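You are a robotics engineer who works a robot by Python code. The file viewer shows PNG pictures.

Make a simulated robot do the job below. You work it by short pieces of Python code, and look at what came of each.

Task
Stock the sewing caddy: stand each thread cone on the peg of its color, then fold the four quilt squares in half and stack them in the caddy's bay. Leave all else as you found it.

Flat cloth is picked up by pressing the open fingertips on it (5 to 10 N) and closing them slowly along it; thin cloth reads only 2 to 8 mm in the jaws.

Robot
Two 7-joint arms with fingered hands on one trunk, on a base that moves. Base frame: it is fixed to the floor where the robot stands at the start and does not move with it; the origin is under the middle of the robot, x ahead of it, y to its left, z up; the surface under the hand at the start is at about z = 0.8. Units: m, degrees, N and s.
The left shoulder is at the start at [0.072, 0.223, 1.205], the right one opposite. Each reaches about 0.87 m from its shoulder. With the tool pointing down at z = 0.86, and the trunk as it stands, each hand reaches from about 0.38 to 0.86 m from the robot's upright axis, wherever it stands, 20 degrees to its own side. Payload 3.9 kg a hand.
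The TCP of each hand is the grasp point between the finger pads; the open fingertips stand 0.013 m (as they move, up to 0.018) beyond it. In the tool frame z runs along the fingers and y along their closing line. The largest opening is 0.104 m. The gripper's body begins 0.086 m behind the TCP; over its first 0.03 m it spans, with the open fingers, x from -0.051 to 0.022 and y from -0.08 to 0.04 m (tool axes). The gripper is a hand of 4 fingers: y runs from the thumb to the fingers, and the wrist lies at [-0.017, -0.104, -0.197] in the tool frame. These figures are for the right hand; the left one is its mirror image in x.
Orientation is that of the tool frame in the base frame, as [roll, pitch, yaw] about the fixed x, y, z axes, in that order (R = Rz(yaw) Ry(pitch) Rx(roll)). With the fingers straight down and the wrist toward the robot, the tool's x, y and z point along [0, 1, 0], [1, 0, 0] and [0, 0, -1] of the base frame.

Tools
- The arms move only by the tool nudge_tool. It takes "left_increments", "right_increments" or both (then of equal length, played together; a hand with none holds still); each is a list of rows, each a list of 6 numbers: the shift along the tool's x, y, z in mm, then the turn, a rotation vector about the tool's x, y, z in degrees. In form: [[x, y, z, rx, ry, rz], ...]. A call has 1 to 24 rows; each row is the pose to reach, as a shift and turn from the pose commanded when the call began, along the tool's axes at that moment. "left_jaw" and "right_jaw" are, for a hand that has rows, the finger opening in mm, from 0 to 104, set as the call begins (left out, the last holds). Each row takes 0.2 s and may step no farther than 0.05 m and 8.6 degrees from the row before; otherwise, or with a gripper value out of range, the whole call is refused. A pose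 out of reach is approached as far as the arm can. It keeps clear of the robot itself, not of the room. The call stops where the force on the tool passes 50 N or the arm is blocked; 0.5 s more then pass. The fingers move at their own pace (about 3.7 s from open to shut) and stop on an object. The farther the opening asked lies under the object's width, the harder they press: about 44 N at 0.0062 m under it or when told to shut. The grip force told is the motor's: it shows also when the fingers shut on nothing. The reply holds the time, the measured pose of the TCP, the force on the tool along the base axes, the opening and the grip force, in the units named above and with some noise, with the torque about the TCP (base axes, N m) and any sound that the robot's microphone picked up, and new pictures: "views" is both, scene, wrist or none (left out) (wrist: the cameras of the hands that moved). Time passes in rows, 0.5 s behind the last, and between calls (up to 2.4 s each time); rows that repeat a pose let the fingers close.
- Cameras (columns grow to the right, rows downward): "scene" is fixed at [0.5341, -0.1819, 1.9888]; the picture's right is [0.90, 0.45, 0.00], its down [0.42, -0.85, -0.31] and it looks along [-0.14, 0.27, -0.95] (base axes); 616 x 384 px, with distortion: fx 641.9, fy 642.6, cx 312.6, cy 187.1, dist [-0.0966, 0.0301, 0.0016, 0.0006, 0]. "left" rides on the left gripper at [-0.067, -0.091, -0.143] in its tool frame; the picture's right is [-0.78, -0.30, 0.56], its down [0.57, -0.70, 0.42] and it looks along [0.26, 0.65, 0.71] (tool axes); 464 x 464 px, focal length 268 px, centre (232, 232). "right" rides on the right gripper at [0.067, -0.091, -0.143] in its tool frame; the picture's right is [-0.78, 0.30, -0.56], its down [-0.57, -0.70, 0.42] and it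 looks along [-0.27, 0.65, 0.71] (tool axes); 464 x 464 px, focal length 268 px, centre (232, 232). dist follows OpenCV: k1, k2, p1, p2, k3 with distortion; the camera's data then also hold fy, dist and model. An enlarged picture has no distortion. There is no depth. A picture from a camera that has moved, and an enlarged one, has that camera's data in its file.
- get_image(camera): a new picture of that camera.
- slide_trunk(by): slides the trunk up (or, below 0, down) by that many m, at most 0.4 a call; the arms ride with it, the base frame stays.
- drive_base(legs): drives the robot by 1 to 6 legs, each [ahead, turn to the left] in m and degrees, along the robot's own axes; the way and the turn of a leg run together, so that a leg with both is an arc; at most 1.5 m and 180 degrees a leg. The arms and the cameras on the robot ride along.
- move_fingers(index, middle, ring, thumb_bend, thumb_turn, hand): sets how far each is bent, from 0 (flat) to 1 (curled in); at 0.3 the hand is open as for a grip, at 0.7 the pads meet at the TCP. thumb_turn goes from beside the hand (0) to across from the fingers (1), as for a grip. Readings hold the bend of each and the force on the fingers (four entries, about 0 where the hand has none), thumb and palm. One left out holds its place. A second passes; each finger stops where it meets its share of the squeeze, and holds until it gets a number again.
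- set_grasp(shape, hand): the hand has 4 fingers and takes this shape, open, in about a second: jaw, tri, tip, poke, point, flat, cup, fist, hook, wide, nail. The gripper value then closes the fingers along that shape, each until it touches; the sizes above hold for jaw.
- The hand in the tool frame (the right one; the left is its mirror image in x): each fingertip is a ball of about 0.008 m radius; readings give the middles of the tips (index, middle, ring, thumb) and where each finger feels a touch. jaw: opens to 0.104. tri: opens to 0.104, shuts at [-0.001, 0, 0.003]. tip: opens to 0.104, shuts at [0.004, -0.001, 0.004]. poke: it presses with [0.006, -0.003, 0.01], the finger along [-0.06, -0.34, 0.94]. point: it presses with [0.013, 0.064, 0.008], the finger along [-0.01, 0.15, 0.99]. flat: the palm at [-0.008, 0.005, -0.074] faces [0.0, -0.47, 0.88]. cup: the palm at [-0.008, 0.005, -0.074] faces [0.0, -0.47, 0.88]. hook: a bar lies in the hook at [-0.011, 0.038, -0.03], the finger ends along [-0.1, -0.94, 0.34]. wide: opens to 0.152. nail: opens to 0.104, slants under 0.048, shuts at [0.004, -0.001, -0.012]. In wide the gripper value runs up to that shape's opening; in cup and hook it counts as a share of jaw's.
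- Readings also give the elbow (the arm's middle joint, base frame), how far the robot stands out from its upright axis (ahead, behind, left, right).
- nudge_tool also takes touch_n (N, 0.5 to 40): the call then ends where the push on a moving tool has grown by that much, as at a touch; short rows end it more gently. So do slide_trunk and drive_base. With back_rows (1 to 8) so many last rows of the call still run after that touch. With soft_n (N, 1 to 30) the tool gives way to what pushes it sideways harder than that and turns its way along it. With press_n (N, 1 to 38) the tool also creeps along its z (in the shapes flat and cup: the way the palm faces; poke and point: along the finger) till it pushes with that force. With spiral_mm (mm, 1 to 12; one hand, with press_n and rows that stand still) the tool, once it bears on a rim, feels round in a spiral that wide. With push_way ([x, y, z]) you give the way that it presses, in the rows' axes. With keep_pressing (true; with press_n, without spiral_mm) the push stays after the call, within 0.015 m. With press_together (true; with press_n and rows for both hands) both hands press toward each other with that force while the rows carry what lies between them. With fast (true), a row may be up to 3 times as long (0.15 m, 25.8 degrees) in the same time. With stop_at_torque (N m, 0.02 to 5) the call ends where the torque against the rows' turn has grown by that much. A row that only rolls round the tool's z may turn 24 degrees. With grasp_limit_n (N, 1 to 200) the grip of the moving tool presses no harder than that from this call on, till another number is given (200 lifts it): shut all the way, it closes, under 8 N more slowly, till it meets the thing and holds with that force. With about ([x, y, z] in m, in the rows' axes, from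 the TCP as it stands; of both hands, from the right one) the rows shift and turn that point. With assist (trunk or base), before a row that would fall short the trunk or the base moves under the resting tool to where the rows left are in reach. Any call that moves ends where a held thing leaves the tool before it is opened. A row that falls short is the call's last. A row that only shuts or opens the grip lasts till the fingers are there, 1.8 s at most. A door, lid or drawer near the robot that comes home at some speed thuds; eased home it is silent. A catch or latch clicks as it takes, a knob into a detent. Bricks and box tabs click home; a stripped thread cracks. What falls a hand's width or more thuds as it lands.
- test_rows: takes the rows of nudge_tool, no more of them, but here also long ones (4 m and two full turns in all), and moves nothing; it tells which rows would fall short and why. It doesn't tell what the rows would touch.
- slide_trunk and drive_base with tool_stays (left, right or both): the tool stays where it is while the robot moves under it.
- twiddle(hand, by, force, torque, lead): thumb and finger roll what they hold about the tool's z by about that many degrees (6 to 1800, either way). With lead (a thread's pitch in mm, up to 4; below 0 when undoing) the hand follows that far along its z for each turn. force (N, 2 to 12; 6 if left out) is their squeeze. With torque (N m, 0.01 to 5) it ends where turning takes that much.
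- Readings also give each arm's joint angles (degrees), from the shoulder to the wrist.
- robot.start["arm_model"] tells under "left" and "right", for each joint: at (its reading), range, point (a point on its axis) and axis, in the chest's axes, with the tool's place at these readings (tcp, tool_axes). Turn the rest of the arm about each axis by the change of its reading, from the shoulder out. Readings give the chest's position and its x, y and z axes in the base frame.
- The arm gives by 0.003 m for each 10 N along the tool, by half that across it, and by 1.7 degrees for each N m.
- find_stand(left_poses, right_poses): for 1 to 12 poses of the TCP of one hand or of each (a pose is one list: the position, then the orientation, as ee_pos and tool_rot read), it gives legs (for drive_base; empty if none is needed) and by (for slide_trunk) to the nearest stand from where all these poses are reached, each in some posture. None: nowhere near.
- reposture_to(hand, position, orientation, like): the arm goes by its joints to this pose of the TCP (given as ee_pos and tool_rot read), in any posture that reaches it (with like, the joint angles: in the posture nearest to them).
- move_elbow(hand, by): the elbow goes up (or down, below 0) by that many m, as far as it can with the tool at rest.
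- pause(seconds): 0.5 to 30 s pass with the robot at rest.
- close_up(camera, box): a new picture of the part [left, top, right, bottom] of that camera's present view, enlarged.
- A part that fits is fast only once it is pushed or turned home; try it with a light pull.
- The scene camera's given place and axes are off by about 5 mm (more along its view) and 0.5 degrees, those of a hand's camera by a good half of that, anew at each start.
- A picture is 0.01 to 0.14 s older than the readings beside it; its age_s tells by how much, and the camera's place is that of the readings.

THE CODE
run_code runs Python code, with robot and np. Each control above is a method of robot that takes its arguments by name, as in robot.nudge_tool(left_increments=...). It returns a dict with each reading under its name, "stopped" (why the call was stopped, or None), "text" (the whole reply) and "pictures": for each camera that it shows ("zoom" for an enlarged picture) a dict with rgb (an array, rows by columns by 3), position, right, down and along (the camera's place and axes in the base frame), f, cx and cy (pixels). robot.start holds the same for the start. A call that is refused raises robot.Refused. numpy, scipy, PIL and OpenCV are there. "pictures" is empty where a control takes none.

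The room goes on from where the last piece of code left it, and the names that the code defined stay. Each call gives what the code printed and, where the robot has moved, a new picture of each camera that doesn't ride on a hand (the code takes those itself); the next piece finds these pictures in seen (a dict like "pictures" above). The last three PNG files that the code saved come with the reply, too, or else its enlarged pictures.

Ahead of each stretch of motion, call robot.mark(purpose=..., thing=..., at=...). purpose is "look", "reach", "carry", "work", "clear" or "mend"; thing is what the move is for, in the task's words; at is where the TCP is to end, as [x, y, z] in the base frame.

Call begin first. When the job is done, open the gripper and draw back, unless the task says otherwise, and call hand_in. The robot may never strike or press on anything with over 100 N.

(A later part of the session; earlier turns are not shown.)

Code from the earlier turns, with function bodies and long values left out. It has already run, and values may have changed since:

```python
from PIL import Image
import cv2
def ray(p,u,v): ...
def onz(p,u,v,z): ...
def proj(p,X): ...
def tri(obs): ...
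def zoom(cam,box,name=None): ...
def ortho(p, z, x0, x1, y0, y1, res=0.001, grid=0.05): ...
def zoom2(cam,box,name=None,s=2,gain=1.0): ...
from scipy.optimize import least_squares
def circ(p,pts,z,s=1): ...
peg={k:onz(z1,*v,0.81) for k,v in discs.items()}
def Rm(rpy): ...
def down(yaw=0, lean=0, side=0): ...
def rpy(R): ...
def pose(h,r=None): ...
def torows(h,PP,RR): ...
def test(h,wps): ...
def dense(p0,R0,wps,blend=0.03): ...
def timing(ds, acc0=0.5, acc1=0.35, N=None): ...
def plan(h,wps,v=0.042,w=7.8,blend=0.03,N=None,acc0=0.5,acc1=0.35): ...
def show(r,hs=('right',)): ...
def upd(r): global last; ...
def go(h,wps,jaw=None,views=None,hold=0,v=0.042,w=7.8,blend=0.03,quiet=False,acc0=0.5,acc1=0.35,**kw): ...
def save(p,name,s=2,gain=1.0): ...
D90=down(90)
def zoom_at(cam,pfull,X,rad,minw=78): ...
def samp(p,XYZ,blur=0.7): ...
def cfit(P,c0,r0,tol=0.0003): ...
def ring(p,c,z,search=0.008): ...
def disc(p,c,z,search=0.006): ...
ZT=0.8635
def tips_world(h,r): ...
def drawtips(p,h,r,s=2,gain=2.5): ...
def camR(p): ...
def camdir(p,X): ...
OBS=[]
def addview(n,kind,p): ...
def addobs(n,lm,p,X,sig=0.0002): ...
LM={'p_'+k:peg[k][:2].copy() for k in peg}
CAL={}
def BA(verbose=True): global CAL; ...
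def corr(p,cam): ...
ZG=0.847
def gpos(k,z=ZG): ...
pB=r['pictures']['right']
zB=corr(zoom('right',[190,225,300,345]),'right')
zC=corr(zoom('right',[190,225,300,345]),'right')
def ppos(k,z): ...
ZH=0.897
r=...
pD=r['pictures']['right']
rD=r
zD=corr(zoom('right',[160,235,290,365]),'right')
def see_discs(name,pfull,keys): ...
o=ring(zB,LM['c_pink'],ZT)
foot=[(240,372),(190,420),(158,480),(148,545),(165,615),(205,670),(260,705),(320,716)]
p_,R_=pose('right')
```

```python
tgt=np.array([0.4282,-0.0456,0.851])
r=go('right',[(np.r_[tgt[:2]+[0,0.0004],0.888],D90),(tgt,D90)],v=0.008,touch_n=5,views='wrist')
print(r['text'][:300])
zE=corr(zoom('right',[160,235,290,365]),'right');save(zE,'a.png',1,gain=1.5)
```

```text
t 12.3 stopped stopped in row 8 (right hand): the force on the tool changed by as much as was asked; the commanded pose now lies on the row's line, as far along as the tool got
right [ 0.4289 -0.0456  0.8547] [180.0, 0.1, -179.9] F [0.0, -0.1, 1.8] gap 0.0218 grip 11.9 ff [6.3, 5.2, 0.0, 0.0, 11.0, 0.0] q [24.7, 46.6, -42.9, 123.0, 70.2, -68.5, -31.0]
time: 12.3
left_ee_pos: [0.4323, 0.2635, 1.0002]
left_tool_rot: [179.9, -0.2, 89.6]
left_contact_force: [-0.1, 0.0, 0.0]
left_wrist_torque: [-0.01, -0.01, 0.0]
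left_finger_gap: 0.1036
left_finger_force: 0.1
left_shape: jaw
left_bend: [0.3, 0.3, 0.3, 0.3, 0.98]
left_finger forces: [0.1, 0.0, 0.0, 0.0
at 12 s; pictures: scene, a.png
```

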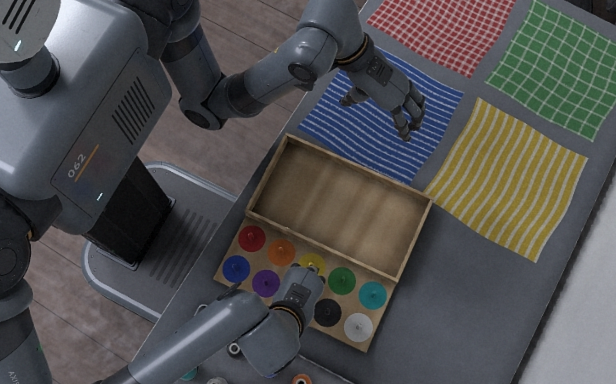

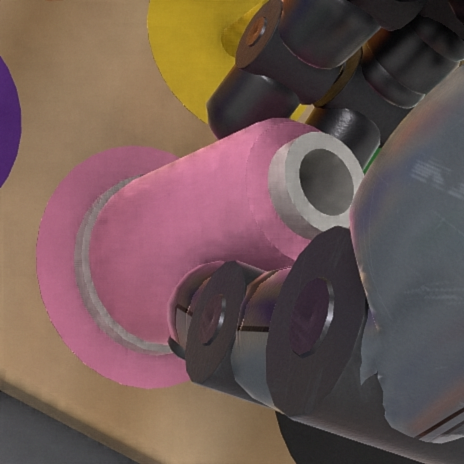

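```python
inner=[(270,366),(222,402),(193,450),(180,520),(192,590),(225,645),(275,682),(320,692)]
pD_,_=pose('right',rD)
Pf=np.array([onz(zD,u/2,v/2,pD_[2]-0.0435)[:2] for u,v in foot]);cf=least_squares(lambda c:np.linalg.norm(Pf-c,axis=1)-0.019,pD_[:2]).x
def ires(x):
    P=np.array([onz(zD,u/2,v/2,pD_[2]-x[0])[:2] for u,v in inner]);return np.linalg.norm(P-cf,axis=1)-x[1]
xi=least_squares(ires,[0.04,0.018]);print('foot',cf-pD_[:2],'inner',xi.x,xi.fun,np.degrees(np.arctan2(*(Pf-cf).T[::-1]))%360)
DZI,RI=xi.x
def footfit(z,tcp,zg):
    a=np.radians(np.linspace(150,275,40));u=np.stack([np.cos(a),np.sin(a)],1);g=np.arange(-0.005,0.0051,0.0002)
    DX,DY=np.meshgrid(g,g,indexing='ij');sc=0
    for dz,r in ((0.0435,0.019),(DZI,RI)):
        I=[]
        for e in (-0.0003,0.0003):
            Q=np.stack([tcp[0]+DX[...,None]+u[:,0]*(r+e),tcp[1]+DY[...,None]+u[:,1]*(r+e),np.full(DX.shape+(40,),tcp[2]-dz-(zg-0.8465))],-1)
            I.append(np.log(samp(z,Q)+10))
        sc=sc+np.sqrt(np.nan_to_num(np.linalg.norm(I[1]-I[0],axis=-1))).mean(-1)
    i,j=np.unravel_index(sc.argmax(),sc.shape);return np.array([g[i],g[j]])
print(footfit(zD,pD_,0.8465))
ST={}
def fetch(k,first_hold=1):
    p,_=pose('right');g=gpos(k)+[0,-0.0005,0]
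    robot.mark(purpose='clear',thing=ST.get('k','pink')+' thread cone',at=[p[0],p[1],0.905])
    r=upd(robot.nudge_tool(right_increments=[[0]*6],right_jaw=44))
    robot.mark(purpose='reach',thing=k+' thread cone',at=g.tolist())
    r=go('right',[(np.r_[p[:2],0.915],D90,0.028),(np.r_[g[:2],0.912],D90,0.028),(g,D90)],v=0.04,acc1=0.25,views='wrist')
    assert r['stopped'] is None
    z=corr(zoom('right',[185,225,305,345]),'right');o=ring(z,LM['c_'+k],ZT);p,_=pose('right')
    e=o[0][0][:2]-p[:2]-[0.0011,0.0012];print(k,'ring',o[0][:2],'err',e);save(z,'g.png',1,1.5)
    assert o[0][1]>45 and np.linalg.norm(e)<0.005
    row=torows('right',[p+np.r_[e,0]],[pose('right')[1]]) if np.linalg.norm(e)>0.0012 else [[0]*6]
    r=upd(robot.nudge_tool(right_increments=row*(1 if np.linalg.norm(e)<=0.0012 else 4),right_jaw=15,grasp_limit_n=12));show(r)
    ST.update(k=k,zg=r['right_ee_pos'][2]);assert 0.018<r['right_finger_gap']<0.027
def carry(k):
    p,_=pose('right');t=ppos(k,ZH)+[0.0003,0.0008,0]
    robot.mark(purpose='carry',thing=k+' thread cone',at=np.r_[t[:2],0.854].tolist())
    r=go('right',[(np.r_[p[:2],0.94],D90,0.025),(np.r_[t[:2],0.938],D90,0.02),(t,D90)],v=0.04,acc1=0.25,views='wrist')
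    assert r['stopped'] is None
    pf=r['pictures']['right'];p,_=pose('right')
    z=corr(zoom('right',[160,235,290,365]),'right');o=ring(z,p[:2]+0.001,p[2]+ZT-ST['zg']);top=o[0][0][:2]-p[:2];ft=footfit(z,p,ST['zg'])
    d=see_discs('h_'+k,pf,[q for q in peg if np.linalg.norm(LM['p_'+q]-LM['p_'+k])<0.1 and (q not in DONE)])
    print('top',top,o[0][0][2],'foot',ft);print(d)
    e=d[k][0] if k in d and abs(d[k][1]-0.0261)<0.0005 else np.median([v[0] for v in d.values()],0)
    ST.update(peg=LM['p_'+k]+e,top=top,foot=ft);print('shift needed',ST['peg']-ft-p[:2])
    im=cv2.resize(np.clip(z['rgb']*1.5,0,255).astype(np.uint8),None,fx=1.5,fy=1.5);a=np.linspace(0,2*np.pi,60)
    for c,zz,rr in ((p[:2]+ft,p[2]-0.0435-(ST['zg']-0.8465),0.019),(ST['peg'],CAL['zb'],0.0261)):
        for q in proj(z,np.c_[c[0]+rr*np.cos(a),c[1]+rr*np.sin(a),np.full(60,zz)])*1.5: cv2.circle(im,(int(q[0]),int(q[1])),1,(0,255,255),-1)
    Image.fromarray(im).save('h.png')
def insert(k):
    a=ST['peg']-ST['foot'];b=ST['peg']-(0.7*ST['foot']+0.3*ST['top']);ze=0.8547+ST['zg']-0.8465
    r=go('right',[(np.r_[a,0.890],D90),(np.r_[b,ze-0.001],D90)],v=0.006,acc0=1,acc1=1,touch_n=5)
    assert r['right_ee_pos'][2]<ze+0.003,'not seated'
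    DONE.append(k)
DONE=['pink']
fetch('orange');carry('orange')
```

```text
foot [ 0.0013 -0.0009] inner [0.0386 0.0178] [ 0.0004 -0.     -0.0001  0.      0.0003  0.0002 -0.0001 -0.0007] [142.1767 168.0583 191.8355 212.5595 234.0099 254.7103 276.1375 297.9065]
[ 0.001  -0.0008]
t 16.0 stopped None
right [ 0.5035 -0.1794  0.8462] [179.8, -0.1, 179.7] F [0.0, -0.2, -0.1] gap 0.044 grip 0.0 ff [0.1, 0.0, 0.1, 0.1, 0.0, 0.0] q [24.1, 53.2, -30.2, 106.4, 87.9, -73.4, -54.2]
orange ring (array([ 0.5055, -0.1772,  0.0059]), np.int64(65)) err [0.0009 0.001 ]
t 17.3 stopped None
right [ 0.5042 -0.1786  0.8465] [179.9, 0.0, 179.7] F [-0.1, -0.2, 0.0] gap 0.0252 grip 9.3 ff [3.4, 3.7, 0.0, 0.0, 7.1, 0.0] q [24.3, 53.0, -30.3, 106.2, 87.8, -73.4, -54.1]
t 19.9 stopped None
right [0.3641 0.0172 0.8972] [-180.0, -0.3, -179.9] F [0.0, 0.0, -0.2] gap 0.0241 grip 12.2 ff [4.8, 5.3, 0.0, 0.0, 10.1, 0.0] q [28.3, 43.8, -50.4, 134.7, 60.9, -70.9, -13.3]
top [0.0009 0.0023] 0.005904589125755576 foot [0.0008 0.0002]
{'red': (array([0.0005, 0.001 ]), np.float64(0.02602420079564471), np.int64(90)), 'orange': (array([0.0007, 0.001 ]), np.float64(0.02606134636898142), np.int64(67)), 'yellow': (array([0.0008, 0.0009]), np.float64(0.02604455558128927), np.int64(57)), 'blue': (array([0.0004, 0.0008]), np.float64(0.026018104834908694), np.int64(90)), 'purple': (array([0.0007, 0.0008]), np.float64(0.02603861843235751), np.int64(90))}
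shift needed [0.001  0.0008]
at 20 s; pictures: scene, g.png, h.png
```

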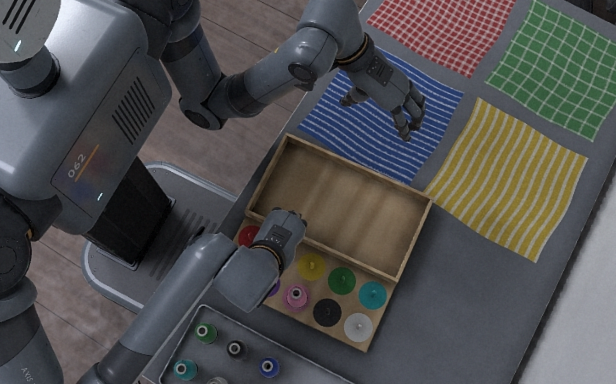

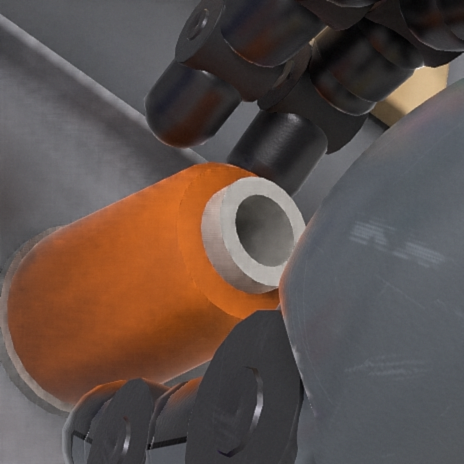

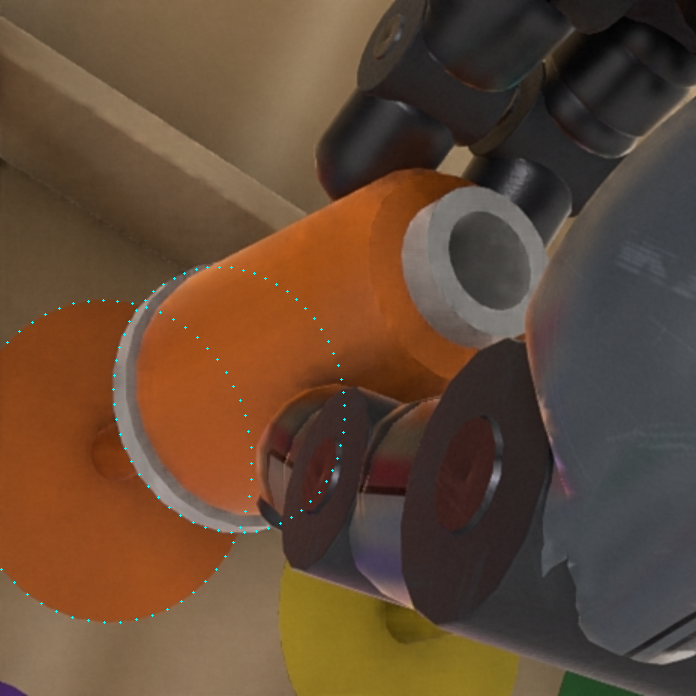

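```python
insert('orange')
import inspect
def fetch(k):
    p,_=pose('right');g=gpos(k)+[0.0003,-0.0003,0]
    robot.mark(purpose='clear',thing=ST.get('k','pink')+' thread cone',at=[p[0],p[1],0.905])
    r=upd(robot.nudge_tool(right_increments=[[0]*6],right_jaw=44))
    robot.mark(purpose='reach',thing=k+' thread cone',at=g.tolist())
    r=go('right',[(np.r_[p[:2],0.915],D90,0.028),(np.r_[g[:2],0.912],D90,0.028),(g,D90)],v=0.04,acc1=0.25,views='wrist')
    assert r['stopped'] is None
    z=corr(zoom('right',[185,225,305,345]),'right');o=ring(z,LM['c_'+k],ZT);p,_=pose('right')
    e=o[0][0][:2]-p[:2]-[0.0010,0.0016];print(k,'ring',o[0][:2],'err',e);save(z,'g_%s.png'%k,1,1.5)
    assert o[0][1]>45 and np.linalg.norm(e)<0.005
    big=np.linalg.norm(e)>0.0018
    row=torows('right',[p+np.r_[e,0]],[pose('right')[1]])*5 if big else [[0]*6]
    r=upd(robot.nudge_tool(right_increments=row,right_jaw=15,grasp_limit_n=12));show(r)
    ST.update(k=k,zg=r['right_ee_pos'][2]);assert 0.018<r['right_finger_gap']<0.027
fetch('yellow');carry('yellow')
for a,b in (('blue','blue'),('red','red'),('green','green'),('teal','teal')):
    g=gpos(a) if 'c_'+a in LM else np.array([0.44,-0.249,ZG]);t=ppos(b,0.854)
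    print(a,test('right',[(np.r_[g[:2],0.93],D90),(g,D90),(np.r_[g[:2],0.935],D90),(np.r_[t[:2],0.935],D90),(t,D90)])['text'].split('\n')[0])
```

```text
t 22.0 stopped None
right [0.3656 0.0174 0.8549] [179.7, 0.2, -179.9] F [-0.8, -0.8, 2.4] gap 0.0233 grip 11.8 ff [4.7, 5.5, 0.0, 0.1, 10.7, 0.0] q [25.4, 43.2, -54.1, 130.7, 56.8, -66.1, -17.0]
t 26.8 stopped None
right [ 0.567  -0.2525  0.8486] [-179.7, -0.2, -179.9] F [0.0, 0.0, 0.1] gap 0.044 grip 0.0 ff [0.0, 0.0, 0.0, 0.0, 0.1, 0.0] q [33.4, 51.4, -29.4, 85.3, 93.7, -80.0, -68.2]
yellow ring (array([ 0.5682, -0.2503,  0.0059]), np.int64(72)) err [0.0002 0.0006]
t 28.1 stopped None
right [ 0.5672 -0.2528  0.8481] [-179.7, -0.2, -179.9] F [-0.1, -0.1, 0.0] gap 0.0241 grip 11.8 ff [5.1, 5.6, 0.0, 0.1, 10.5, 0.0] q [33.4, 51.4, -29.5, 85.2, 93.7, -80.0, -68.3]
t 31.2 stopped None
right [0.4276 0.0191 0.8972] [179.7, 0.2, 179.7] F [0.1, -0.1, -0.2] gap 0.0241 grip 12.2 ff [5.3, 5.8, 0.0, 0.0, 10.5, 0.0] q [35.1, 41.3, -48.8, 123.4, 67.7, -69.5, -19.0]
top [0.0007 0.0016] 0.005994638242705687 foot [0.0012 0.001 ]
{'yellow': (array([0.0005, 0.0004]), np.float64(0.025948630917477816), np.int64(72)), 'green': (array([0.0007, 0.0006]), np.float64(0.02608640742820702), np.int64(55)), 'purple': (array([0.0004, 0.0004]), np.float64(0.026004537132488945), np.int64(90)), 'black': (array([0.0007, 0.0003]), np.float64(0.02599979112333447), np.int64(61))}
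shift needed [-0.001  -0.0012]
blue right hand would fall short: row 4 (row 4: joint 4, 5 at its end (1 is at the shoulder); short by 0.023 m and 0.0 degrees; another posture of the arm reaches the last pose; with assist the robot looks for a place from which the rows are in reach)
red every row is in reach
green right hand would fall short: row 1, 2, 3, 4 (row 1: joint 4, 6 at its end (1 is at the shoulder); short by 0.058 m and 0.0 degrees; another posture of the arm reaches the last pose; with assist the robot looks for a place from which the rows are in reach)
teal right hand would fall short: row 1 (row 1: joint 4, 6 at its end (1 is at the shoulder); short by 0.059 m and 1.0 degrees; another posture of the arm reaches the last pose; with assist the robot looks for a place from which the rows are in reach)
at 31 s; pictures: scene, g_yellow.png, h.png
```

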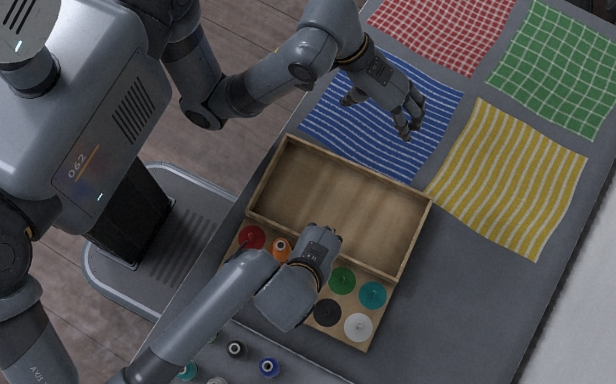

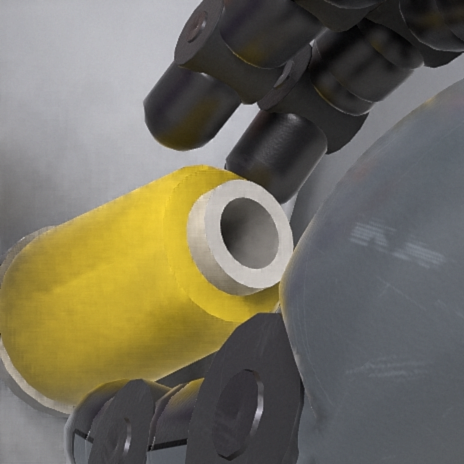

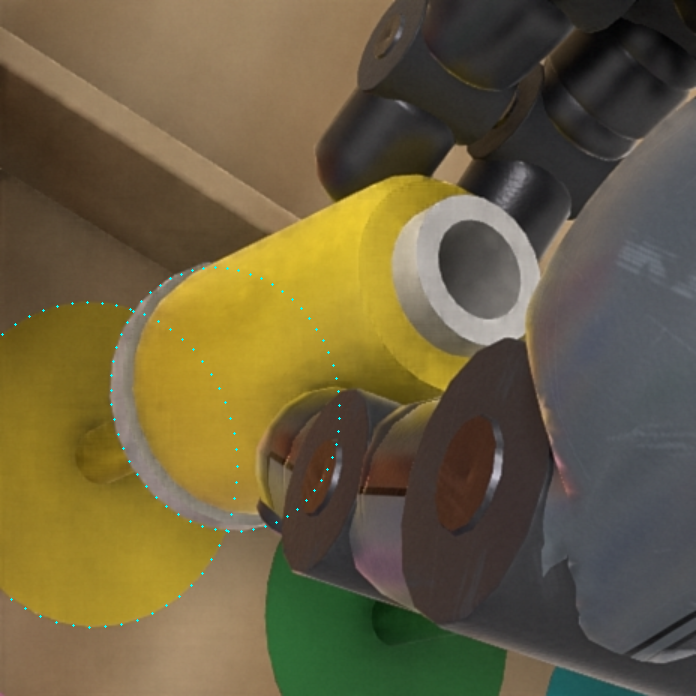

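```python
insert('yellow');fetch('purple')
pf=corr(robot.get_image(camera='right')['pictures']['right'],'right');save(pf,'w.png',gain=1.5)
X=np.array([0.4405,-0.249,ZT]);z=corr(zoom_at('right',pf,X,0.022),'right');o=ring(z,X,ZT);print('red cone',o[0][:2]);LM['c_red']=o[0][0][:2]
carry('purple')
```

```text
t 33.2 stopped None
right [0.4269 0.0178 0.8562] [-179.9, 0.1, -180.0] F [0.3, -0.2, 0.7] gap 0.0241 grip 11.9 ff [5.3, 5.9, 0.0, 0.0, 10.9, 0.0] q [32.7, 40.4, -52.0, 120.0, 64.9, -66.1, -22.3]
t 37.5 stopped None
right [ 0.5046 -0.2514  0.8469] [-180.0, -0.1, -179.9] F [0.1, -0.2, -0.1] gap 0.0444 grip 0.0 ff [0.0, 0.0, 0.0, 0.0, 0.1, 0.0] q [22.2, 60.2, -26.8, 101.9, 96.3, -74.7, -63.9]
purple ring (array([ 0.5047, -0.2491,  0.0059]), np.int64(72)) err [-0.0009  0.0007]
t 38.8 stopped None
right [ 0.5045 -0.2515  0.8472] [-180.0, 0.0, -179.9] F [0.0, -0.2, -0.1] gap 0.0255 grip 9.0 ff [3.7, 2.8, 0.0, 0.0, 6.3, 0.0] q [22.2, 60.3, -26.8, 102.0, 96.3, -74.7, -63.8]
red cone (array([ 0.4403, -0.2484,  0.0059]), np.int64(72))
t 41.6 stopped None
right [ 0.3658 -0.0474  0.8972] [180.0, 0.1, 180.0] F [0.1, -0.1, -0.3] gap 0.0244 grip 12.0 ff [6.0, 4.3, 0.1, 0.0, 10.2, 0.0] q [22.9, 56.6, -43.3, 139.1, 70.0, -66.4, -20.6]
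top [-0.0001  0.002 ] 0.0059721091562317564 foot [0.0004 0.0006]
{'red': (array([0.0005, 0.0011]), np.float64(0.026015626591214307), np.int64(85)), 'blue': (array([0.0005, 0.001 ]), np.float64(0.026012763592166192), np.int64(90)), 'purple': (array([0.0007, 0.001 ]), np.float64(0.02604407018570852), np.int64(65))}
shift needed [0.0009 0.0009]
at 42 s; pictures: scene, g_purple.png, w.png, h.png
```

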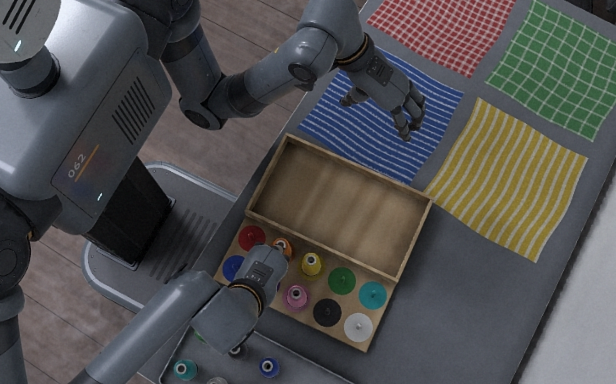

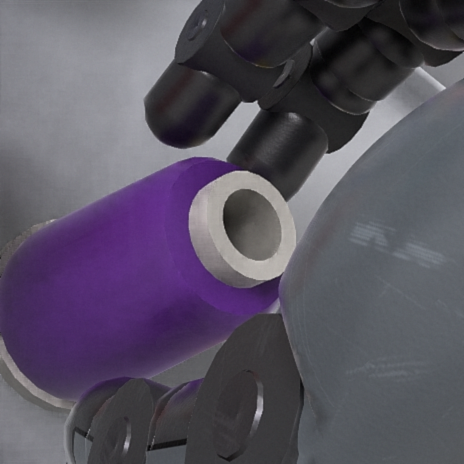

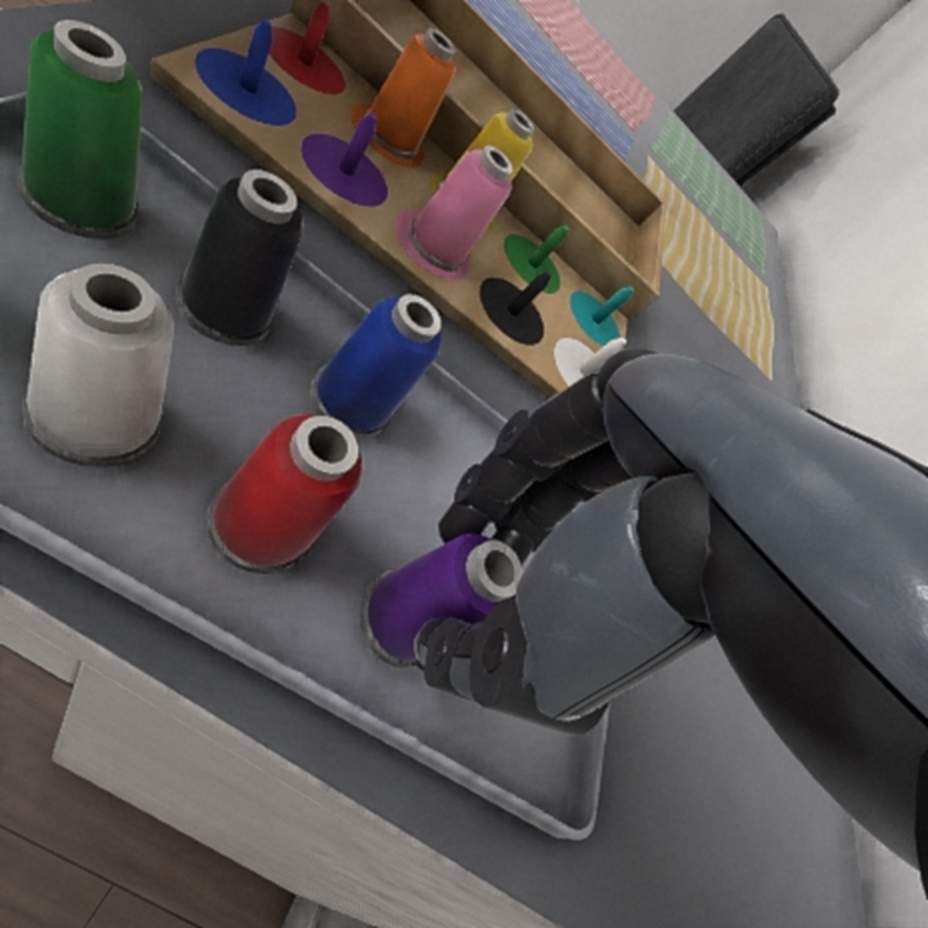

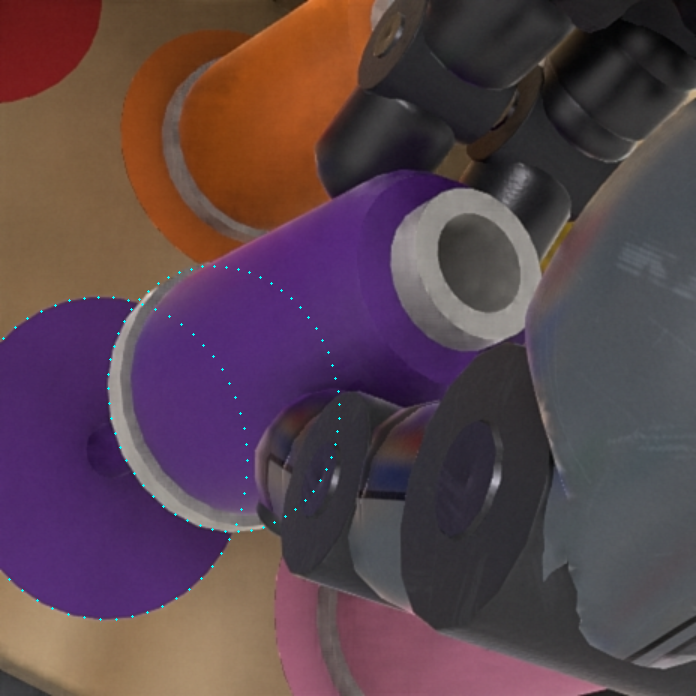

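```python
insert('purple')
def release():
    p,_=pose('right')
    robot.mark(purpose='clear',thing=ST['k']+' thread cone',at=[p[0],p[1],0.915])
    return upd(robot.nudge_tool(right_increments=[[0]*6],right_jaw=42))
def fetch(k):
    p,_=pose('right');g=gpos(k)+[0.0003,-0.0003,0]
    wps=([(np.r_[p[:2],0.915],D90,0.028)] if p[2]<0.9 else [])+[(np.r_[g[:2],0.912],D90,0.028),(g,D90)]
    t=ppos(k,0.854);tt=test('right',wps+[(np.r_[g[:2],0.935],D90),(np.r_[t[:2],0.935],D90),(t,D90)])['text'];assert 'every row' in tt,tt
    robot.mark(purpose='reach',thing=k+' thread cone',at=g.tolist())
    r=go('right',wps,v=0.04,acc1=0.25,views='wrist')
    assert r['stopped'] is None
    z=corr(zoom('right',[185,225,305,345]),'right');o=ring(z,LM['c_'+k],ZT);p,_=pose('right')
    e=o[0][0][:2]-p[:2]-[0.0007,0.0018];print(k,'ring',o[0][:2],'err',e);save(z,'g_%s.png'%k,1,1.5)
    assert o[0][1]>45 and np.linalg.norm(e)<0.005
    big=np.linalg.norm(e)>0.0018
    row=torows('right',[p+np.r_[e,0]],[pose('right')[1]])*5 if big else [[0]*6]
    r=upd(robot.nudge_tool(right_increments=row,right_jaw=15,grasp_limit_n=12));show(r)
    ST.update(k=k,zg=r['right_ee_pos'][2]);assert 0.018<r['right_finger_gap']<0.028
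release()
r=upd(robot.slide_trunk(by=0.085));show(r)
fetch('blue');carry('blue')
```

```text
t 43.6 stopped None
right [ 0.3667 -0.046   0.8552] [179.9, 0.1, -179.9] F [0.1, -0.6, 2.0] gap 0.0244 grip 12.1 ff [6.1, 4.3, 0.0, 0.1, 10.4, 0.0] q [20.6, 54.7, -47.7, 134.9, 65.5, -62.9, -24.0]
t 46.7 stopped None
right [ 0.3668 -0.0465  0.9388] [180.0, 0.0, -179.9] F [-0.1, -0.3, -0.2] gap 0.0429 grip 0.0 ff [0.0, 0.1, 0.1, 0.0, 0.0, 0.1] q [20.4, 54.6, -47.7, 134.8, 65.4, -62.9, -24.2]
t 48.9 stopped None
right [ 0.4399 -0.1781  0.8475] [180.0, 0.0, -179.9] F [0.2, -0.1, 0.1] gap 0.0429 grip 0.0 ff [0.0, 0.0, 0.0, 0.0, 0.0, 0.0] q [17.0, 58.8, -41.1, 110.7, 85.5, -58.6, -57.3]
blue ring (array([ 0.4413, -0.1761,  0.006 ]), np.int64(69)) err [0.0007 0.0002]
t 50.2 stopped None
right [ 0.44   -0.1783  0.8472] [180.0, 0.0, -179.9] F [0.2, 0.0, 0.0] gap 0.0248 grip 12.3 ff [4.6, 5.6, 0.0, 0.0, 10.2, 0.1] q [17.0, 58.8, -41.1, 110.7, 85.4, -58.6, -57.3]
t 52.6 stopped None
right [ 0.3037 -0.0474  0.8973] [180.0, 0.0, -179.9] F [0.2, -0.4, -0.4] gap 0.0248 grip 11.7 ff [4.7, 5.7, 0.0, 0.1, 10.4, 0.1] q [10.3, 56.6, -54.0, 139.6, 52.1, -57.7, -23.0]
top [0.0013 0.0014] 0.0059518873542268105 foot [0.0004 0.0002]
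{'red': (array([0.0003, 0.0011]), np.float64(0.0259756527600417), np.int64(54)), 'blue': (array([0.0004, 0.0009]), np.float64(0.02604445188990424), np.int64(66))}
shift needed [0.0006 0.0001]
at 53 s; pictures: scene, g_blue.png, h.png
```

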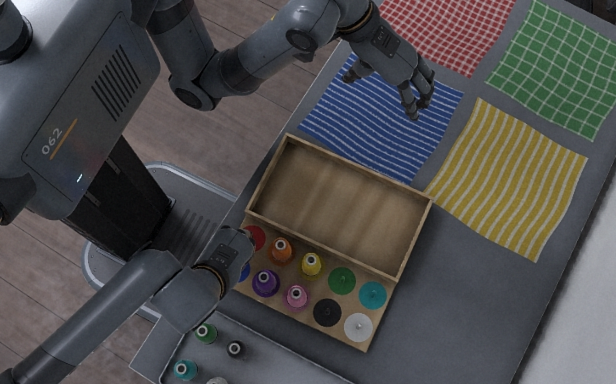

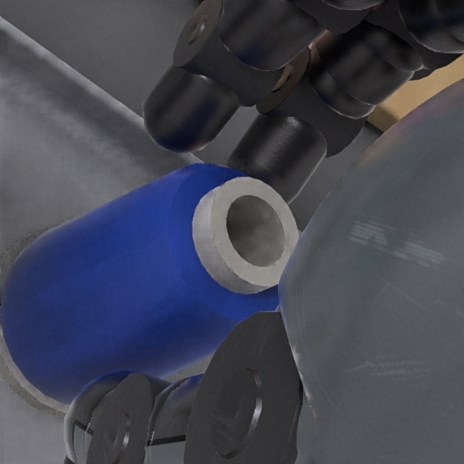

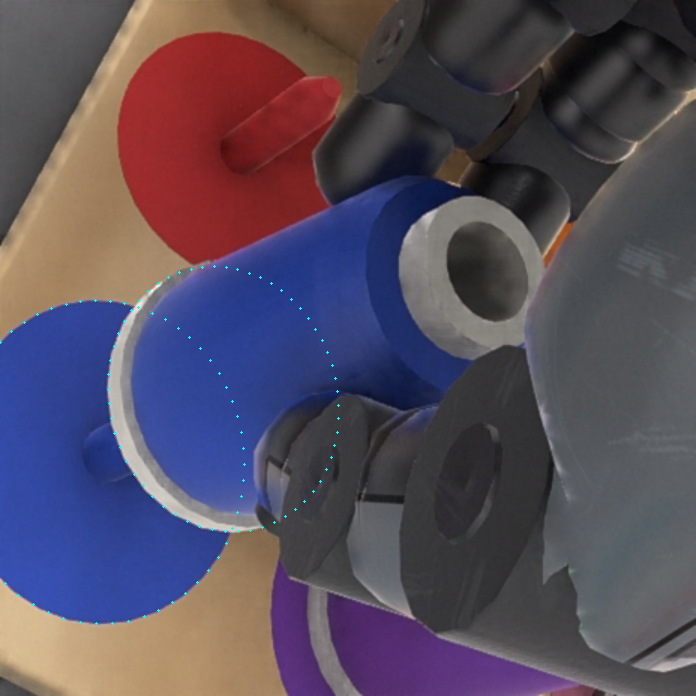

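```python
insert('blue');release();fetch('red');carry('red')
```

```text
t 54.6 stopped None
right [ 0.304  -0.0482  0.8552] [179.9, 0.0, 179.6] F [0.1, -0.2, 2.2] gap 0.0248 grip 12.2 ff [5.1, 6.0, 0.0, 0.0, 11.0, 0.0] q [8.7, 54.3, -57.2, 133.5, 49.3, -53.6, -26.1]
t 58.6 stopped None
right [ 0.4406 -0.2492  0.8464] [179.9, -0.1, -179.8] F [0.4, -0.4, -0.1] gap 0.0425 grip 0.0 ff [0.0, 0.0, 0.0, 0.1, 0.0, 0.0] q [14.9, 65.8, -37.6, 106.5, 96.3, -59.2, -68.8]
red ring (array([ 0.4403, -0.2483,  0.006 ]), np.int64(71)) err [-0.001  -0.0009]
t 59.9 stopped None
right [ 0.4403 -0.2491  0.8465] [-180.0, -0.1, -179.8] F [0.2, -0.3, 0.0] gap 0.0259 grip 11.8 ff [5.5, 3.7, 0.0, 0.1, 9.1, 0.0] q [14.9, 65.8, -37.6, 106.6, 96.2, -59.2, -68.7]
t 63.0 stopped None
right [0.3027 0.016  0.8969] [179.9, 0.0, -179.9] F [0.2, -0.2, -0.5] gap 0.0255 grip 12.3 ff [5.6, 3.8, 0.0, 0.0, 9.0, 0.0] q [18.2, 46.1, -63.2, 134.9, 44.0, -60.3, -13.8]
top [0.0001 0.0019] 0.005928640672684482 foot [-0.0004  0.0002]
{'red': (array([0.0006, 0.0007]), np.float64(0.02603165526910406), np.int64(67))}
shift needed [0.0013 0.0005]
at 63 s; pictures: scene, g_red.png, h.png
```

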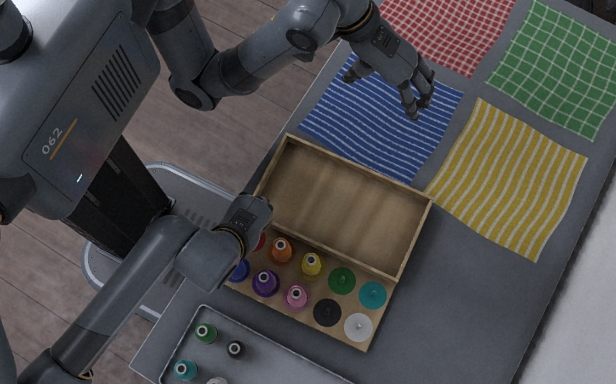

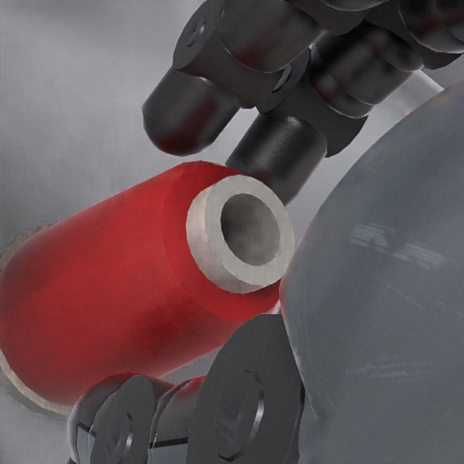

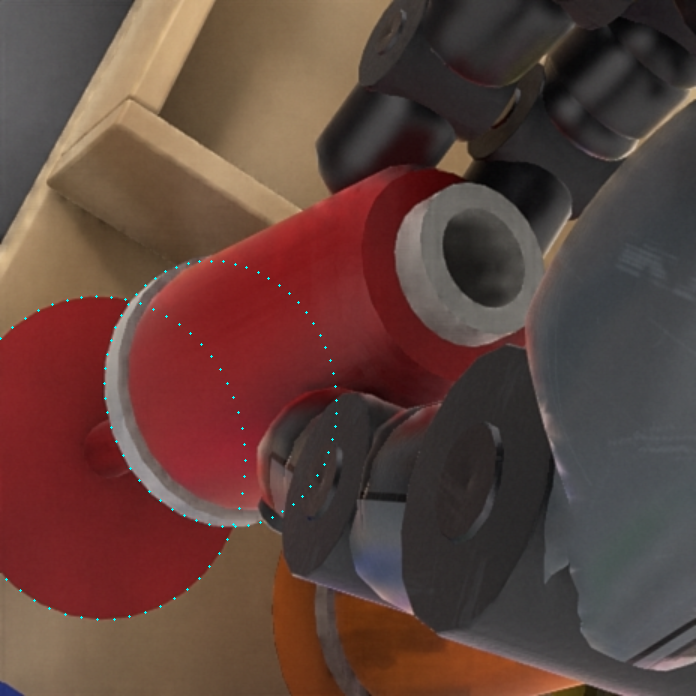

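```python
insert('red')
p,_=pose('right');robot.mark(purpose='clear',thing='red thread cone',at=[p[0],p[1],0.915])
r=upd(robot.nudge_tool(right_increments=[[0]*6],right_jaw=39));show(r)
fetch('teal');carry('teal')
```

```text
t 65.2 stopped None
right [0.3039 0.0156 0.8548] [179.9, 0.1, 179.6] F [0.3, -0.6, 1.8] gap 0.0255 grip 11.8 ff [5.7, 4.0, 0.0, 0.0, 9.7, 0.1] q [16.3, 44.5, -65.8, 128.8, 41.5, -55.5, -16.6]
t 66.7 stopped None
right [0.3038 0.0158 0.8541] [180.0, 0.0, 179.6] F [0.2, -0.2, 0.1] gap 0.04 grip 0.1 ff [0.0, 0.0, 0.1, 0.0, 0.0, 0.0] q [16.3, 44.5, -65.8, 128.7, 41.5, -55.5, -16.6]
t 69.6 stopped None
right [ 0.3115 -0.2488  0.8469] [180.0, -0.1, -179.7] F [0.2, -0.3, 0.0] gap 0.04 grip 0.0 ff [0.0, 0.0, 0.0, 0.0, 0.1, 0.0] q [-2.1, 85.4, -38.8, 128.9, 96.7, -40.6, -67.5]
teal ring (array([ 0.3128, -0.2459,  0.006 ]), np.int64(64)) err [0.0006 0.0011]
t 70.7 stopped None
right [ 0.3115 -0.2489  0.8472] [180.0, -0.1, -179.7] F [0.1, -0.3, 0.2] gap 0.027 grip 8.7 ff [2.9, 2.9, 0.0, 0.0, 5.8, 0.1] q [-2.1, 85.5, -38.8, 129.0, 96.7, -40.6, -67.4]
t 74.0 stopped None
right [0.552  0.0206 0.8962] [-180.0, 0.0, 179.7] F [0.1, -0.1, -0.3] gap 0.0226 grip 12.8 ff [5.0, 5.7, 0.1, 0.0, 10.4, 0.0] q [47.4, 30.9, -55.8, 86.4, 79.1, -60.0, -40.7]
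top [0.0012 0.0023] 0.005912092267970777 foot [0.0006 0.0008]
{'green': (array([-0.0008,  0.0003]), np.float64(0.025913684382869312), np.int64(90)), 'teal': (array([-0.0009,  0.0003]), np.float64(0.02584469321365183), np.int64(70)), 'black': (array([-0.0008,  0.0004]), np.float64(0.025884024579336497), np.int64(90)), 'white': (array([-0.0008,  0.0004]), np.float64(0.026003505027074072), np.int64(90))}
shift needed [-0.0019 -0.0003]
at 74 s; pictures: scene, g_teal.png, h.png
```

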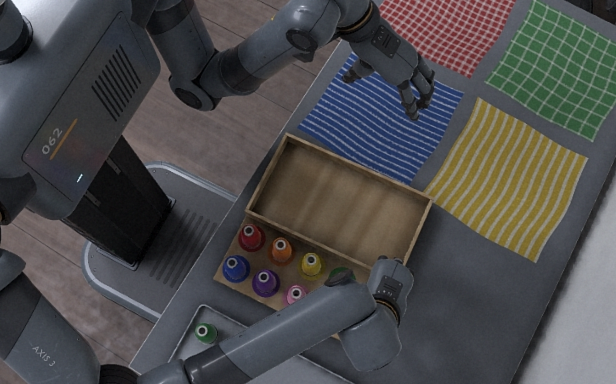

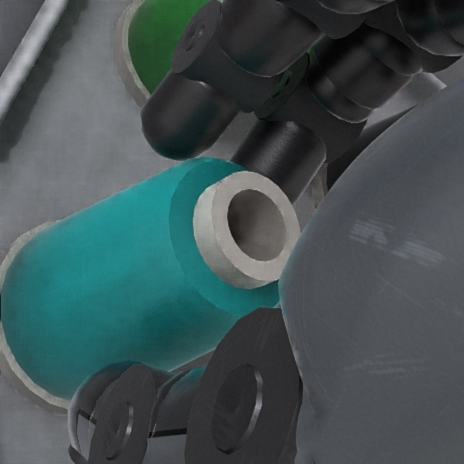

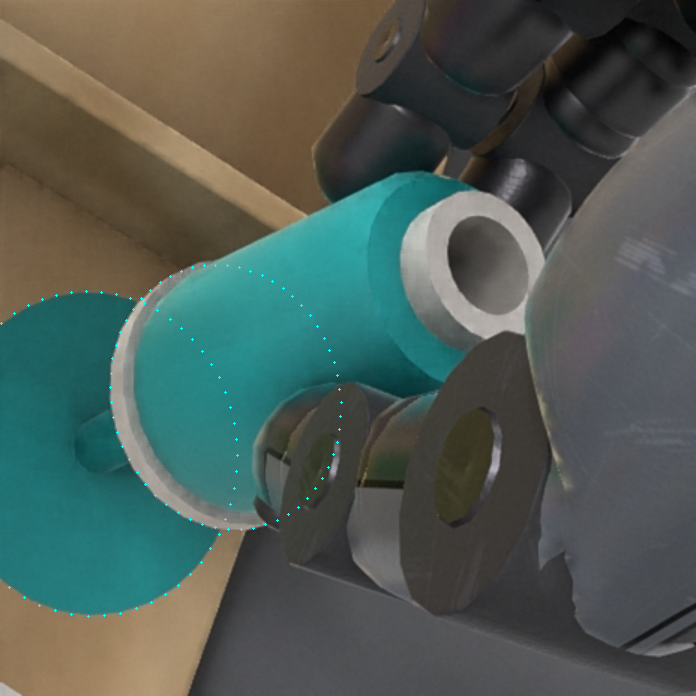

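```python
insert('teal');release();fetch('green');carry('green')
```

```text
t 76.0 stopped None
right [0.5497 0.0198 0.8548] [-180.0, 0.0, -179.8] F [0.2, -0.3, 0.4] gap 0.0226 grip 12.2 ff [4.9, 5.5, 0.0, 0.0, 10.6, 0.0] q [45.5, 28.2, -57.3, 81.0, 78.8, -57.2, -45.5]
t 80.4 stopped None
right [ 0.3117 -0.1757  0.8471] [-180.0, -0.1, 179.8] F [0.1, -0.3, 0.2] gap 0.0411 grip 0.0 ff [0.0, 0.0, 0.0, 0.1, 0.1, 0.0] q [4.4, 77.0, -48.1, 133.3, 77.0, -41.2, -48.3]
green ring (array([ 0.3135, -0.1741,  0.006 ]), np.int64(71)) err [ 0.0011 -0.0002]
t 81.5 stopped None
right [ 0.3121 -0.1767  0.8475] [-180.0, -0.1, 179.8] F [0.1, -0.4, 0.0] gap 0.0244 grip 11.7 ff [5.4, 5.1, 0.0, 0.1, 10.3, 0.0] q [4.4, 77.1, -48.1, 133.3, 77.1, -41.2, -48.4]
t 84.4 stopped None
right [0.4883 0.0203 0.8967] [180.0, 0.1, -179.8] F [0.4, -0.3, -0.4] gap 0.0233 grip 11.7 ff [5.5, 5.5, 0.0, 0.0, 11.0, 0.0] q [38.0, 34.9, -54.2, 102.3, 70.0, -61.6, -32.9]
top [0.0023 0.0028] 0.005974042801025333 foot [0.0014 0.0012]
{'green': (array([-0.0002,  0.0001]), np.float64(0.025965955613470176), np.int64(68)), 'black': (array([-0.0002,  0.    ]), np.float64(0.02593771916563444), np.int64(90)), 'white': (array([-0.0001,  0.    ]), np.float64(0.02606374942122751), np.int64(70))}
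shift needed [-0.0004 -0.0018]
at 84 s; pictures: scene, g_green.png, h.png
```

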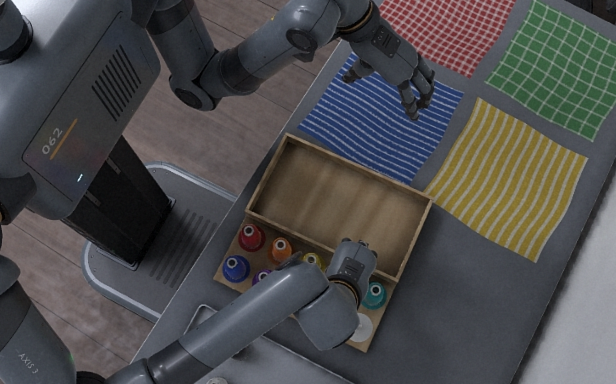

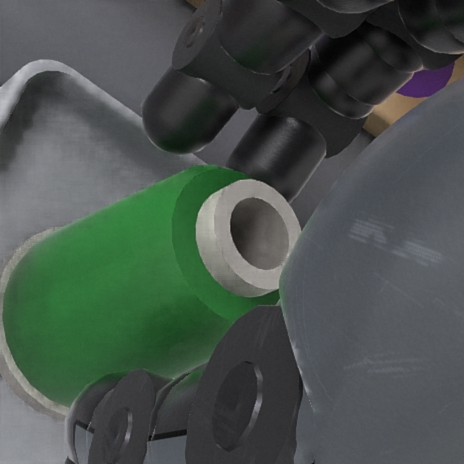

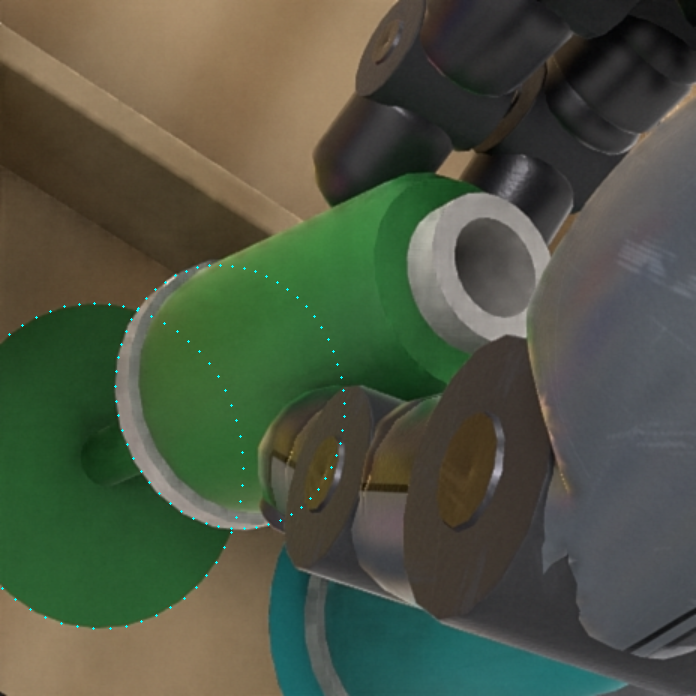

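```python
insert('green');release();fetch('white');carry('white')
```

```text
t 86.6 stopped None
right [0.4876 0.0182 0.8551] [180.0, 0.1, -179.8] F [0.3, -0.4, -0.3] gap 0.0233 grip 12.3 ff [5.9, 4.9, 0.0, 0.0, 10.8, 0.2] q [36.1, 32.9, -56.2, 97.2, 69.1, -58.1, -36.9]
t 90.8 stopped None
right [ 0.3742 -0.2492  0.8469] [180.0, 0.1, 179.8] F [0.3, -0.3, 0.0] gap 0.0414 grip 0.0 ff [0.1, 0.1, 0.1, 0.0, 0.0, 0.0] q [2.0, 72.8, -32.8, 119.0, 94.0, -53.3, -66.6]
white ring (array([ 0.3765, -0.2472,  0.0059]), np.int64(68)) err [0.0016 0.0002]
t 92.1 stopped None
right [ 0.3741 -0.2491  0.8471] [-179.9, 0.0, 179.8] F [0.3, -0.2, 0.1] gap 0.0241 grip 12.7 ff [5.9, 5.7, 0.0, 0.0, 11.2, 0.0] q [2.0, 72.9, -32.8, 119.1, 93.9, -53.3, -66.5]
t 95.2 stopped None
right [ 0.5518 -0.0437  0.8967] [180.0, 0.1, 179.7] F [0.2, -0.6, -0.6] gap 0.0237 grip 12.4 ff [5.2, 5.4, 0.1, 0.0, 10.5, 0.0] q [41.6, 37.2, -49.4, 90.4, 81.1, -63.9, -46.5]
top [0.0031 0.0025] 0.005964599402133198 foot [0.0012 0.0016]
{'black': (array([-0.0009,  0.    ]), np.float64(0.02591381588875305), np.int64(90)), 'white': (array([-0.001,  0.   ]), np.float64(0.026039945500822767), np.int64(68))}
shift needed [-0.0011 -0.0011]
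at 95 s; pictures: scene, g_white.png, h.png
```

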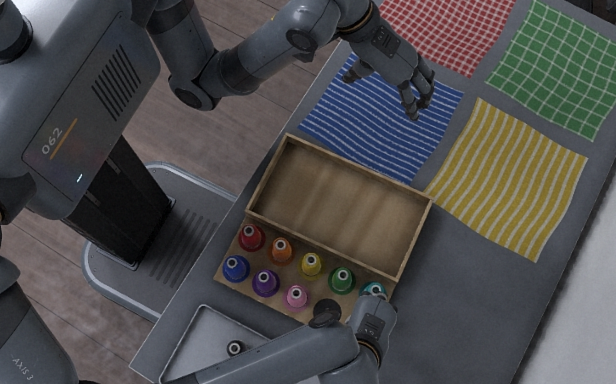

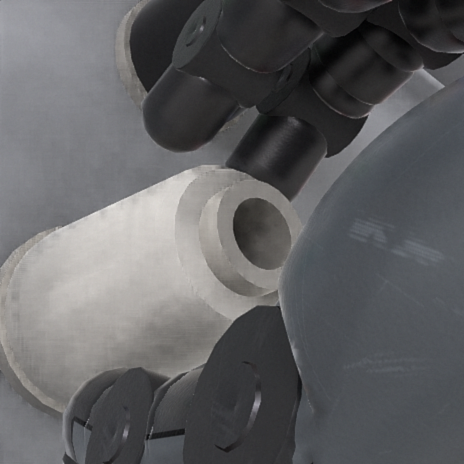

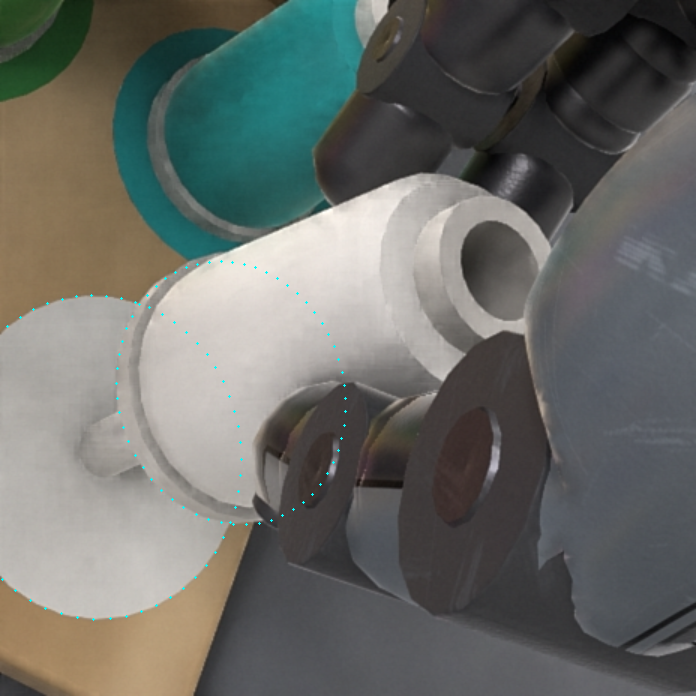

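```python
insert('white');release();fetch('black');carry('black')
assert np.linalg.norm(ST['peg']-ST['foot']-pose('right')[0][:2])<0.003 and np.linalg.norm(ST['top']-ST['foot'])<0.004
insert('black')
pf=corr(robot.get_image(camera='right')['pictures']['right'],'right');save(pf,'w.png',gain=1.4)
```

```text
t 97.5 stopped None
right [ 0.5502 -0.0457  0.8543] [-180.0, 0.1, -179.8] F [0.0, -0.4, -0.4] gap 0.0237 grip 11.6 ff [5.3, 5.5, 0.0, 0.0, 10.6, 0.1] q [40.0, 34.4, -51.0, 84.9, 80.5, -61.2, -51.5]
t 101.6 stopped None
right [ 0.3762 -0.1776  0.8474] [179.9, -0.4, -179.7] F [0.2, -0.3, 0.2] gap 0.0414 grip 0.1 ff [0.0, 0.0, 0.1, 0.0, 0.0, 0.0] q [9.0, 66.7, -41.8, 122.6, 82.6, -52.4, -53.6]
black ring (array([ 0.3777, -0.1752,  0.006 ]), np.int64(66)) err [0.0008 0.0006]
t 102.9 stopped None
right [ 0.3761 -0.1774  0.8476] [179.9, -0.4, -179.7] F [0.2, -0.3, 0.2] gap 0.0237 grip 12.3 ff [5.1, 5.1, 0.0, 0.0, 10.1, 0.0] q [9.0, 66.7, -41.8, 122.7, 82.6, -52.4, -53.5]
t 105.4 stopped None
right [ 0.4905 -0.0445  0.8971] [-179.9, 0.1, 179.8] F [0.1, -0.4, -0.1] gap 0.0237 grip 11.7 ff [5.1, 5.2, 0.0, 0.0, 10.4, 0.0] q [34.6, 44.1, -50.7, 106.1, 76.3, -61.2, -38.7]
top [0.0017 0.002 ] 0.005989906581355816 foot [0.0012 0.0008]
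{'black': (array([-0.0005,  0.0005]), np.float64(0.02596397063084395), np.int64(64))}
shift needed [-0.0015 -0.0003]
t 107.4 stopped None
right [ 0.4893 -0.0456  0.8549] [-179.9, 0.1, 179.8] F [0.2, -0.4, 0.0] gap 0.0237 grip 11.7 ff [5.2, 5.2, 0.0, 0.0, 10.3, 0.0] q [32.9, 41.5, -53.0, 101.0, 74.8, -58.0, -42.5]
at 107 s; pictures: scene, g_black.png, h.png, w.png
```

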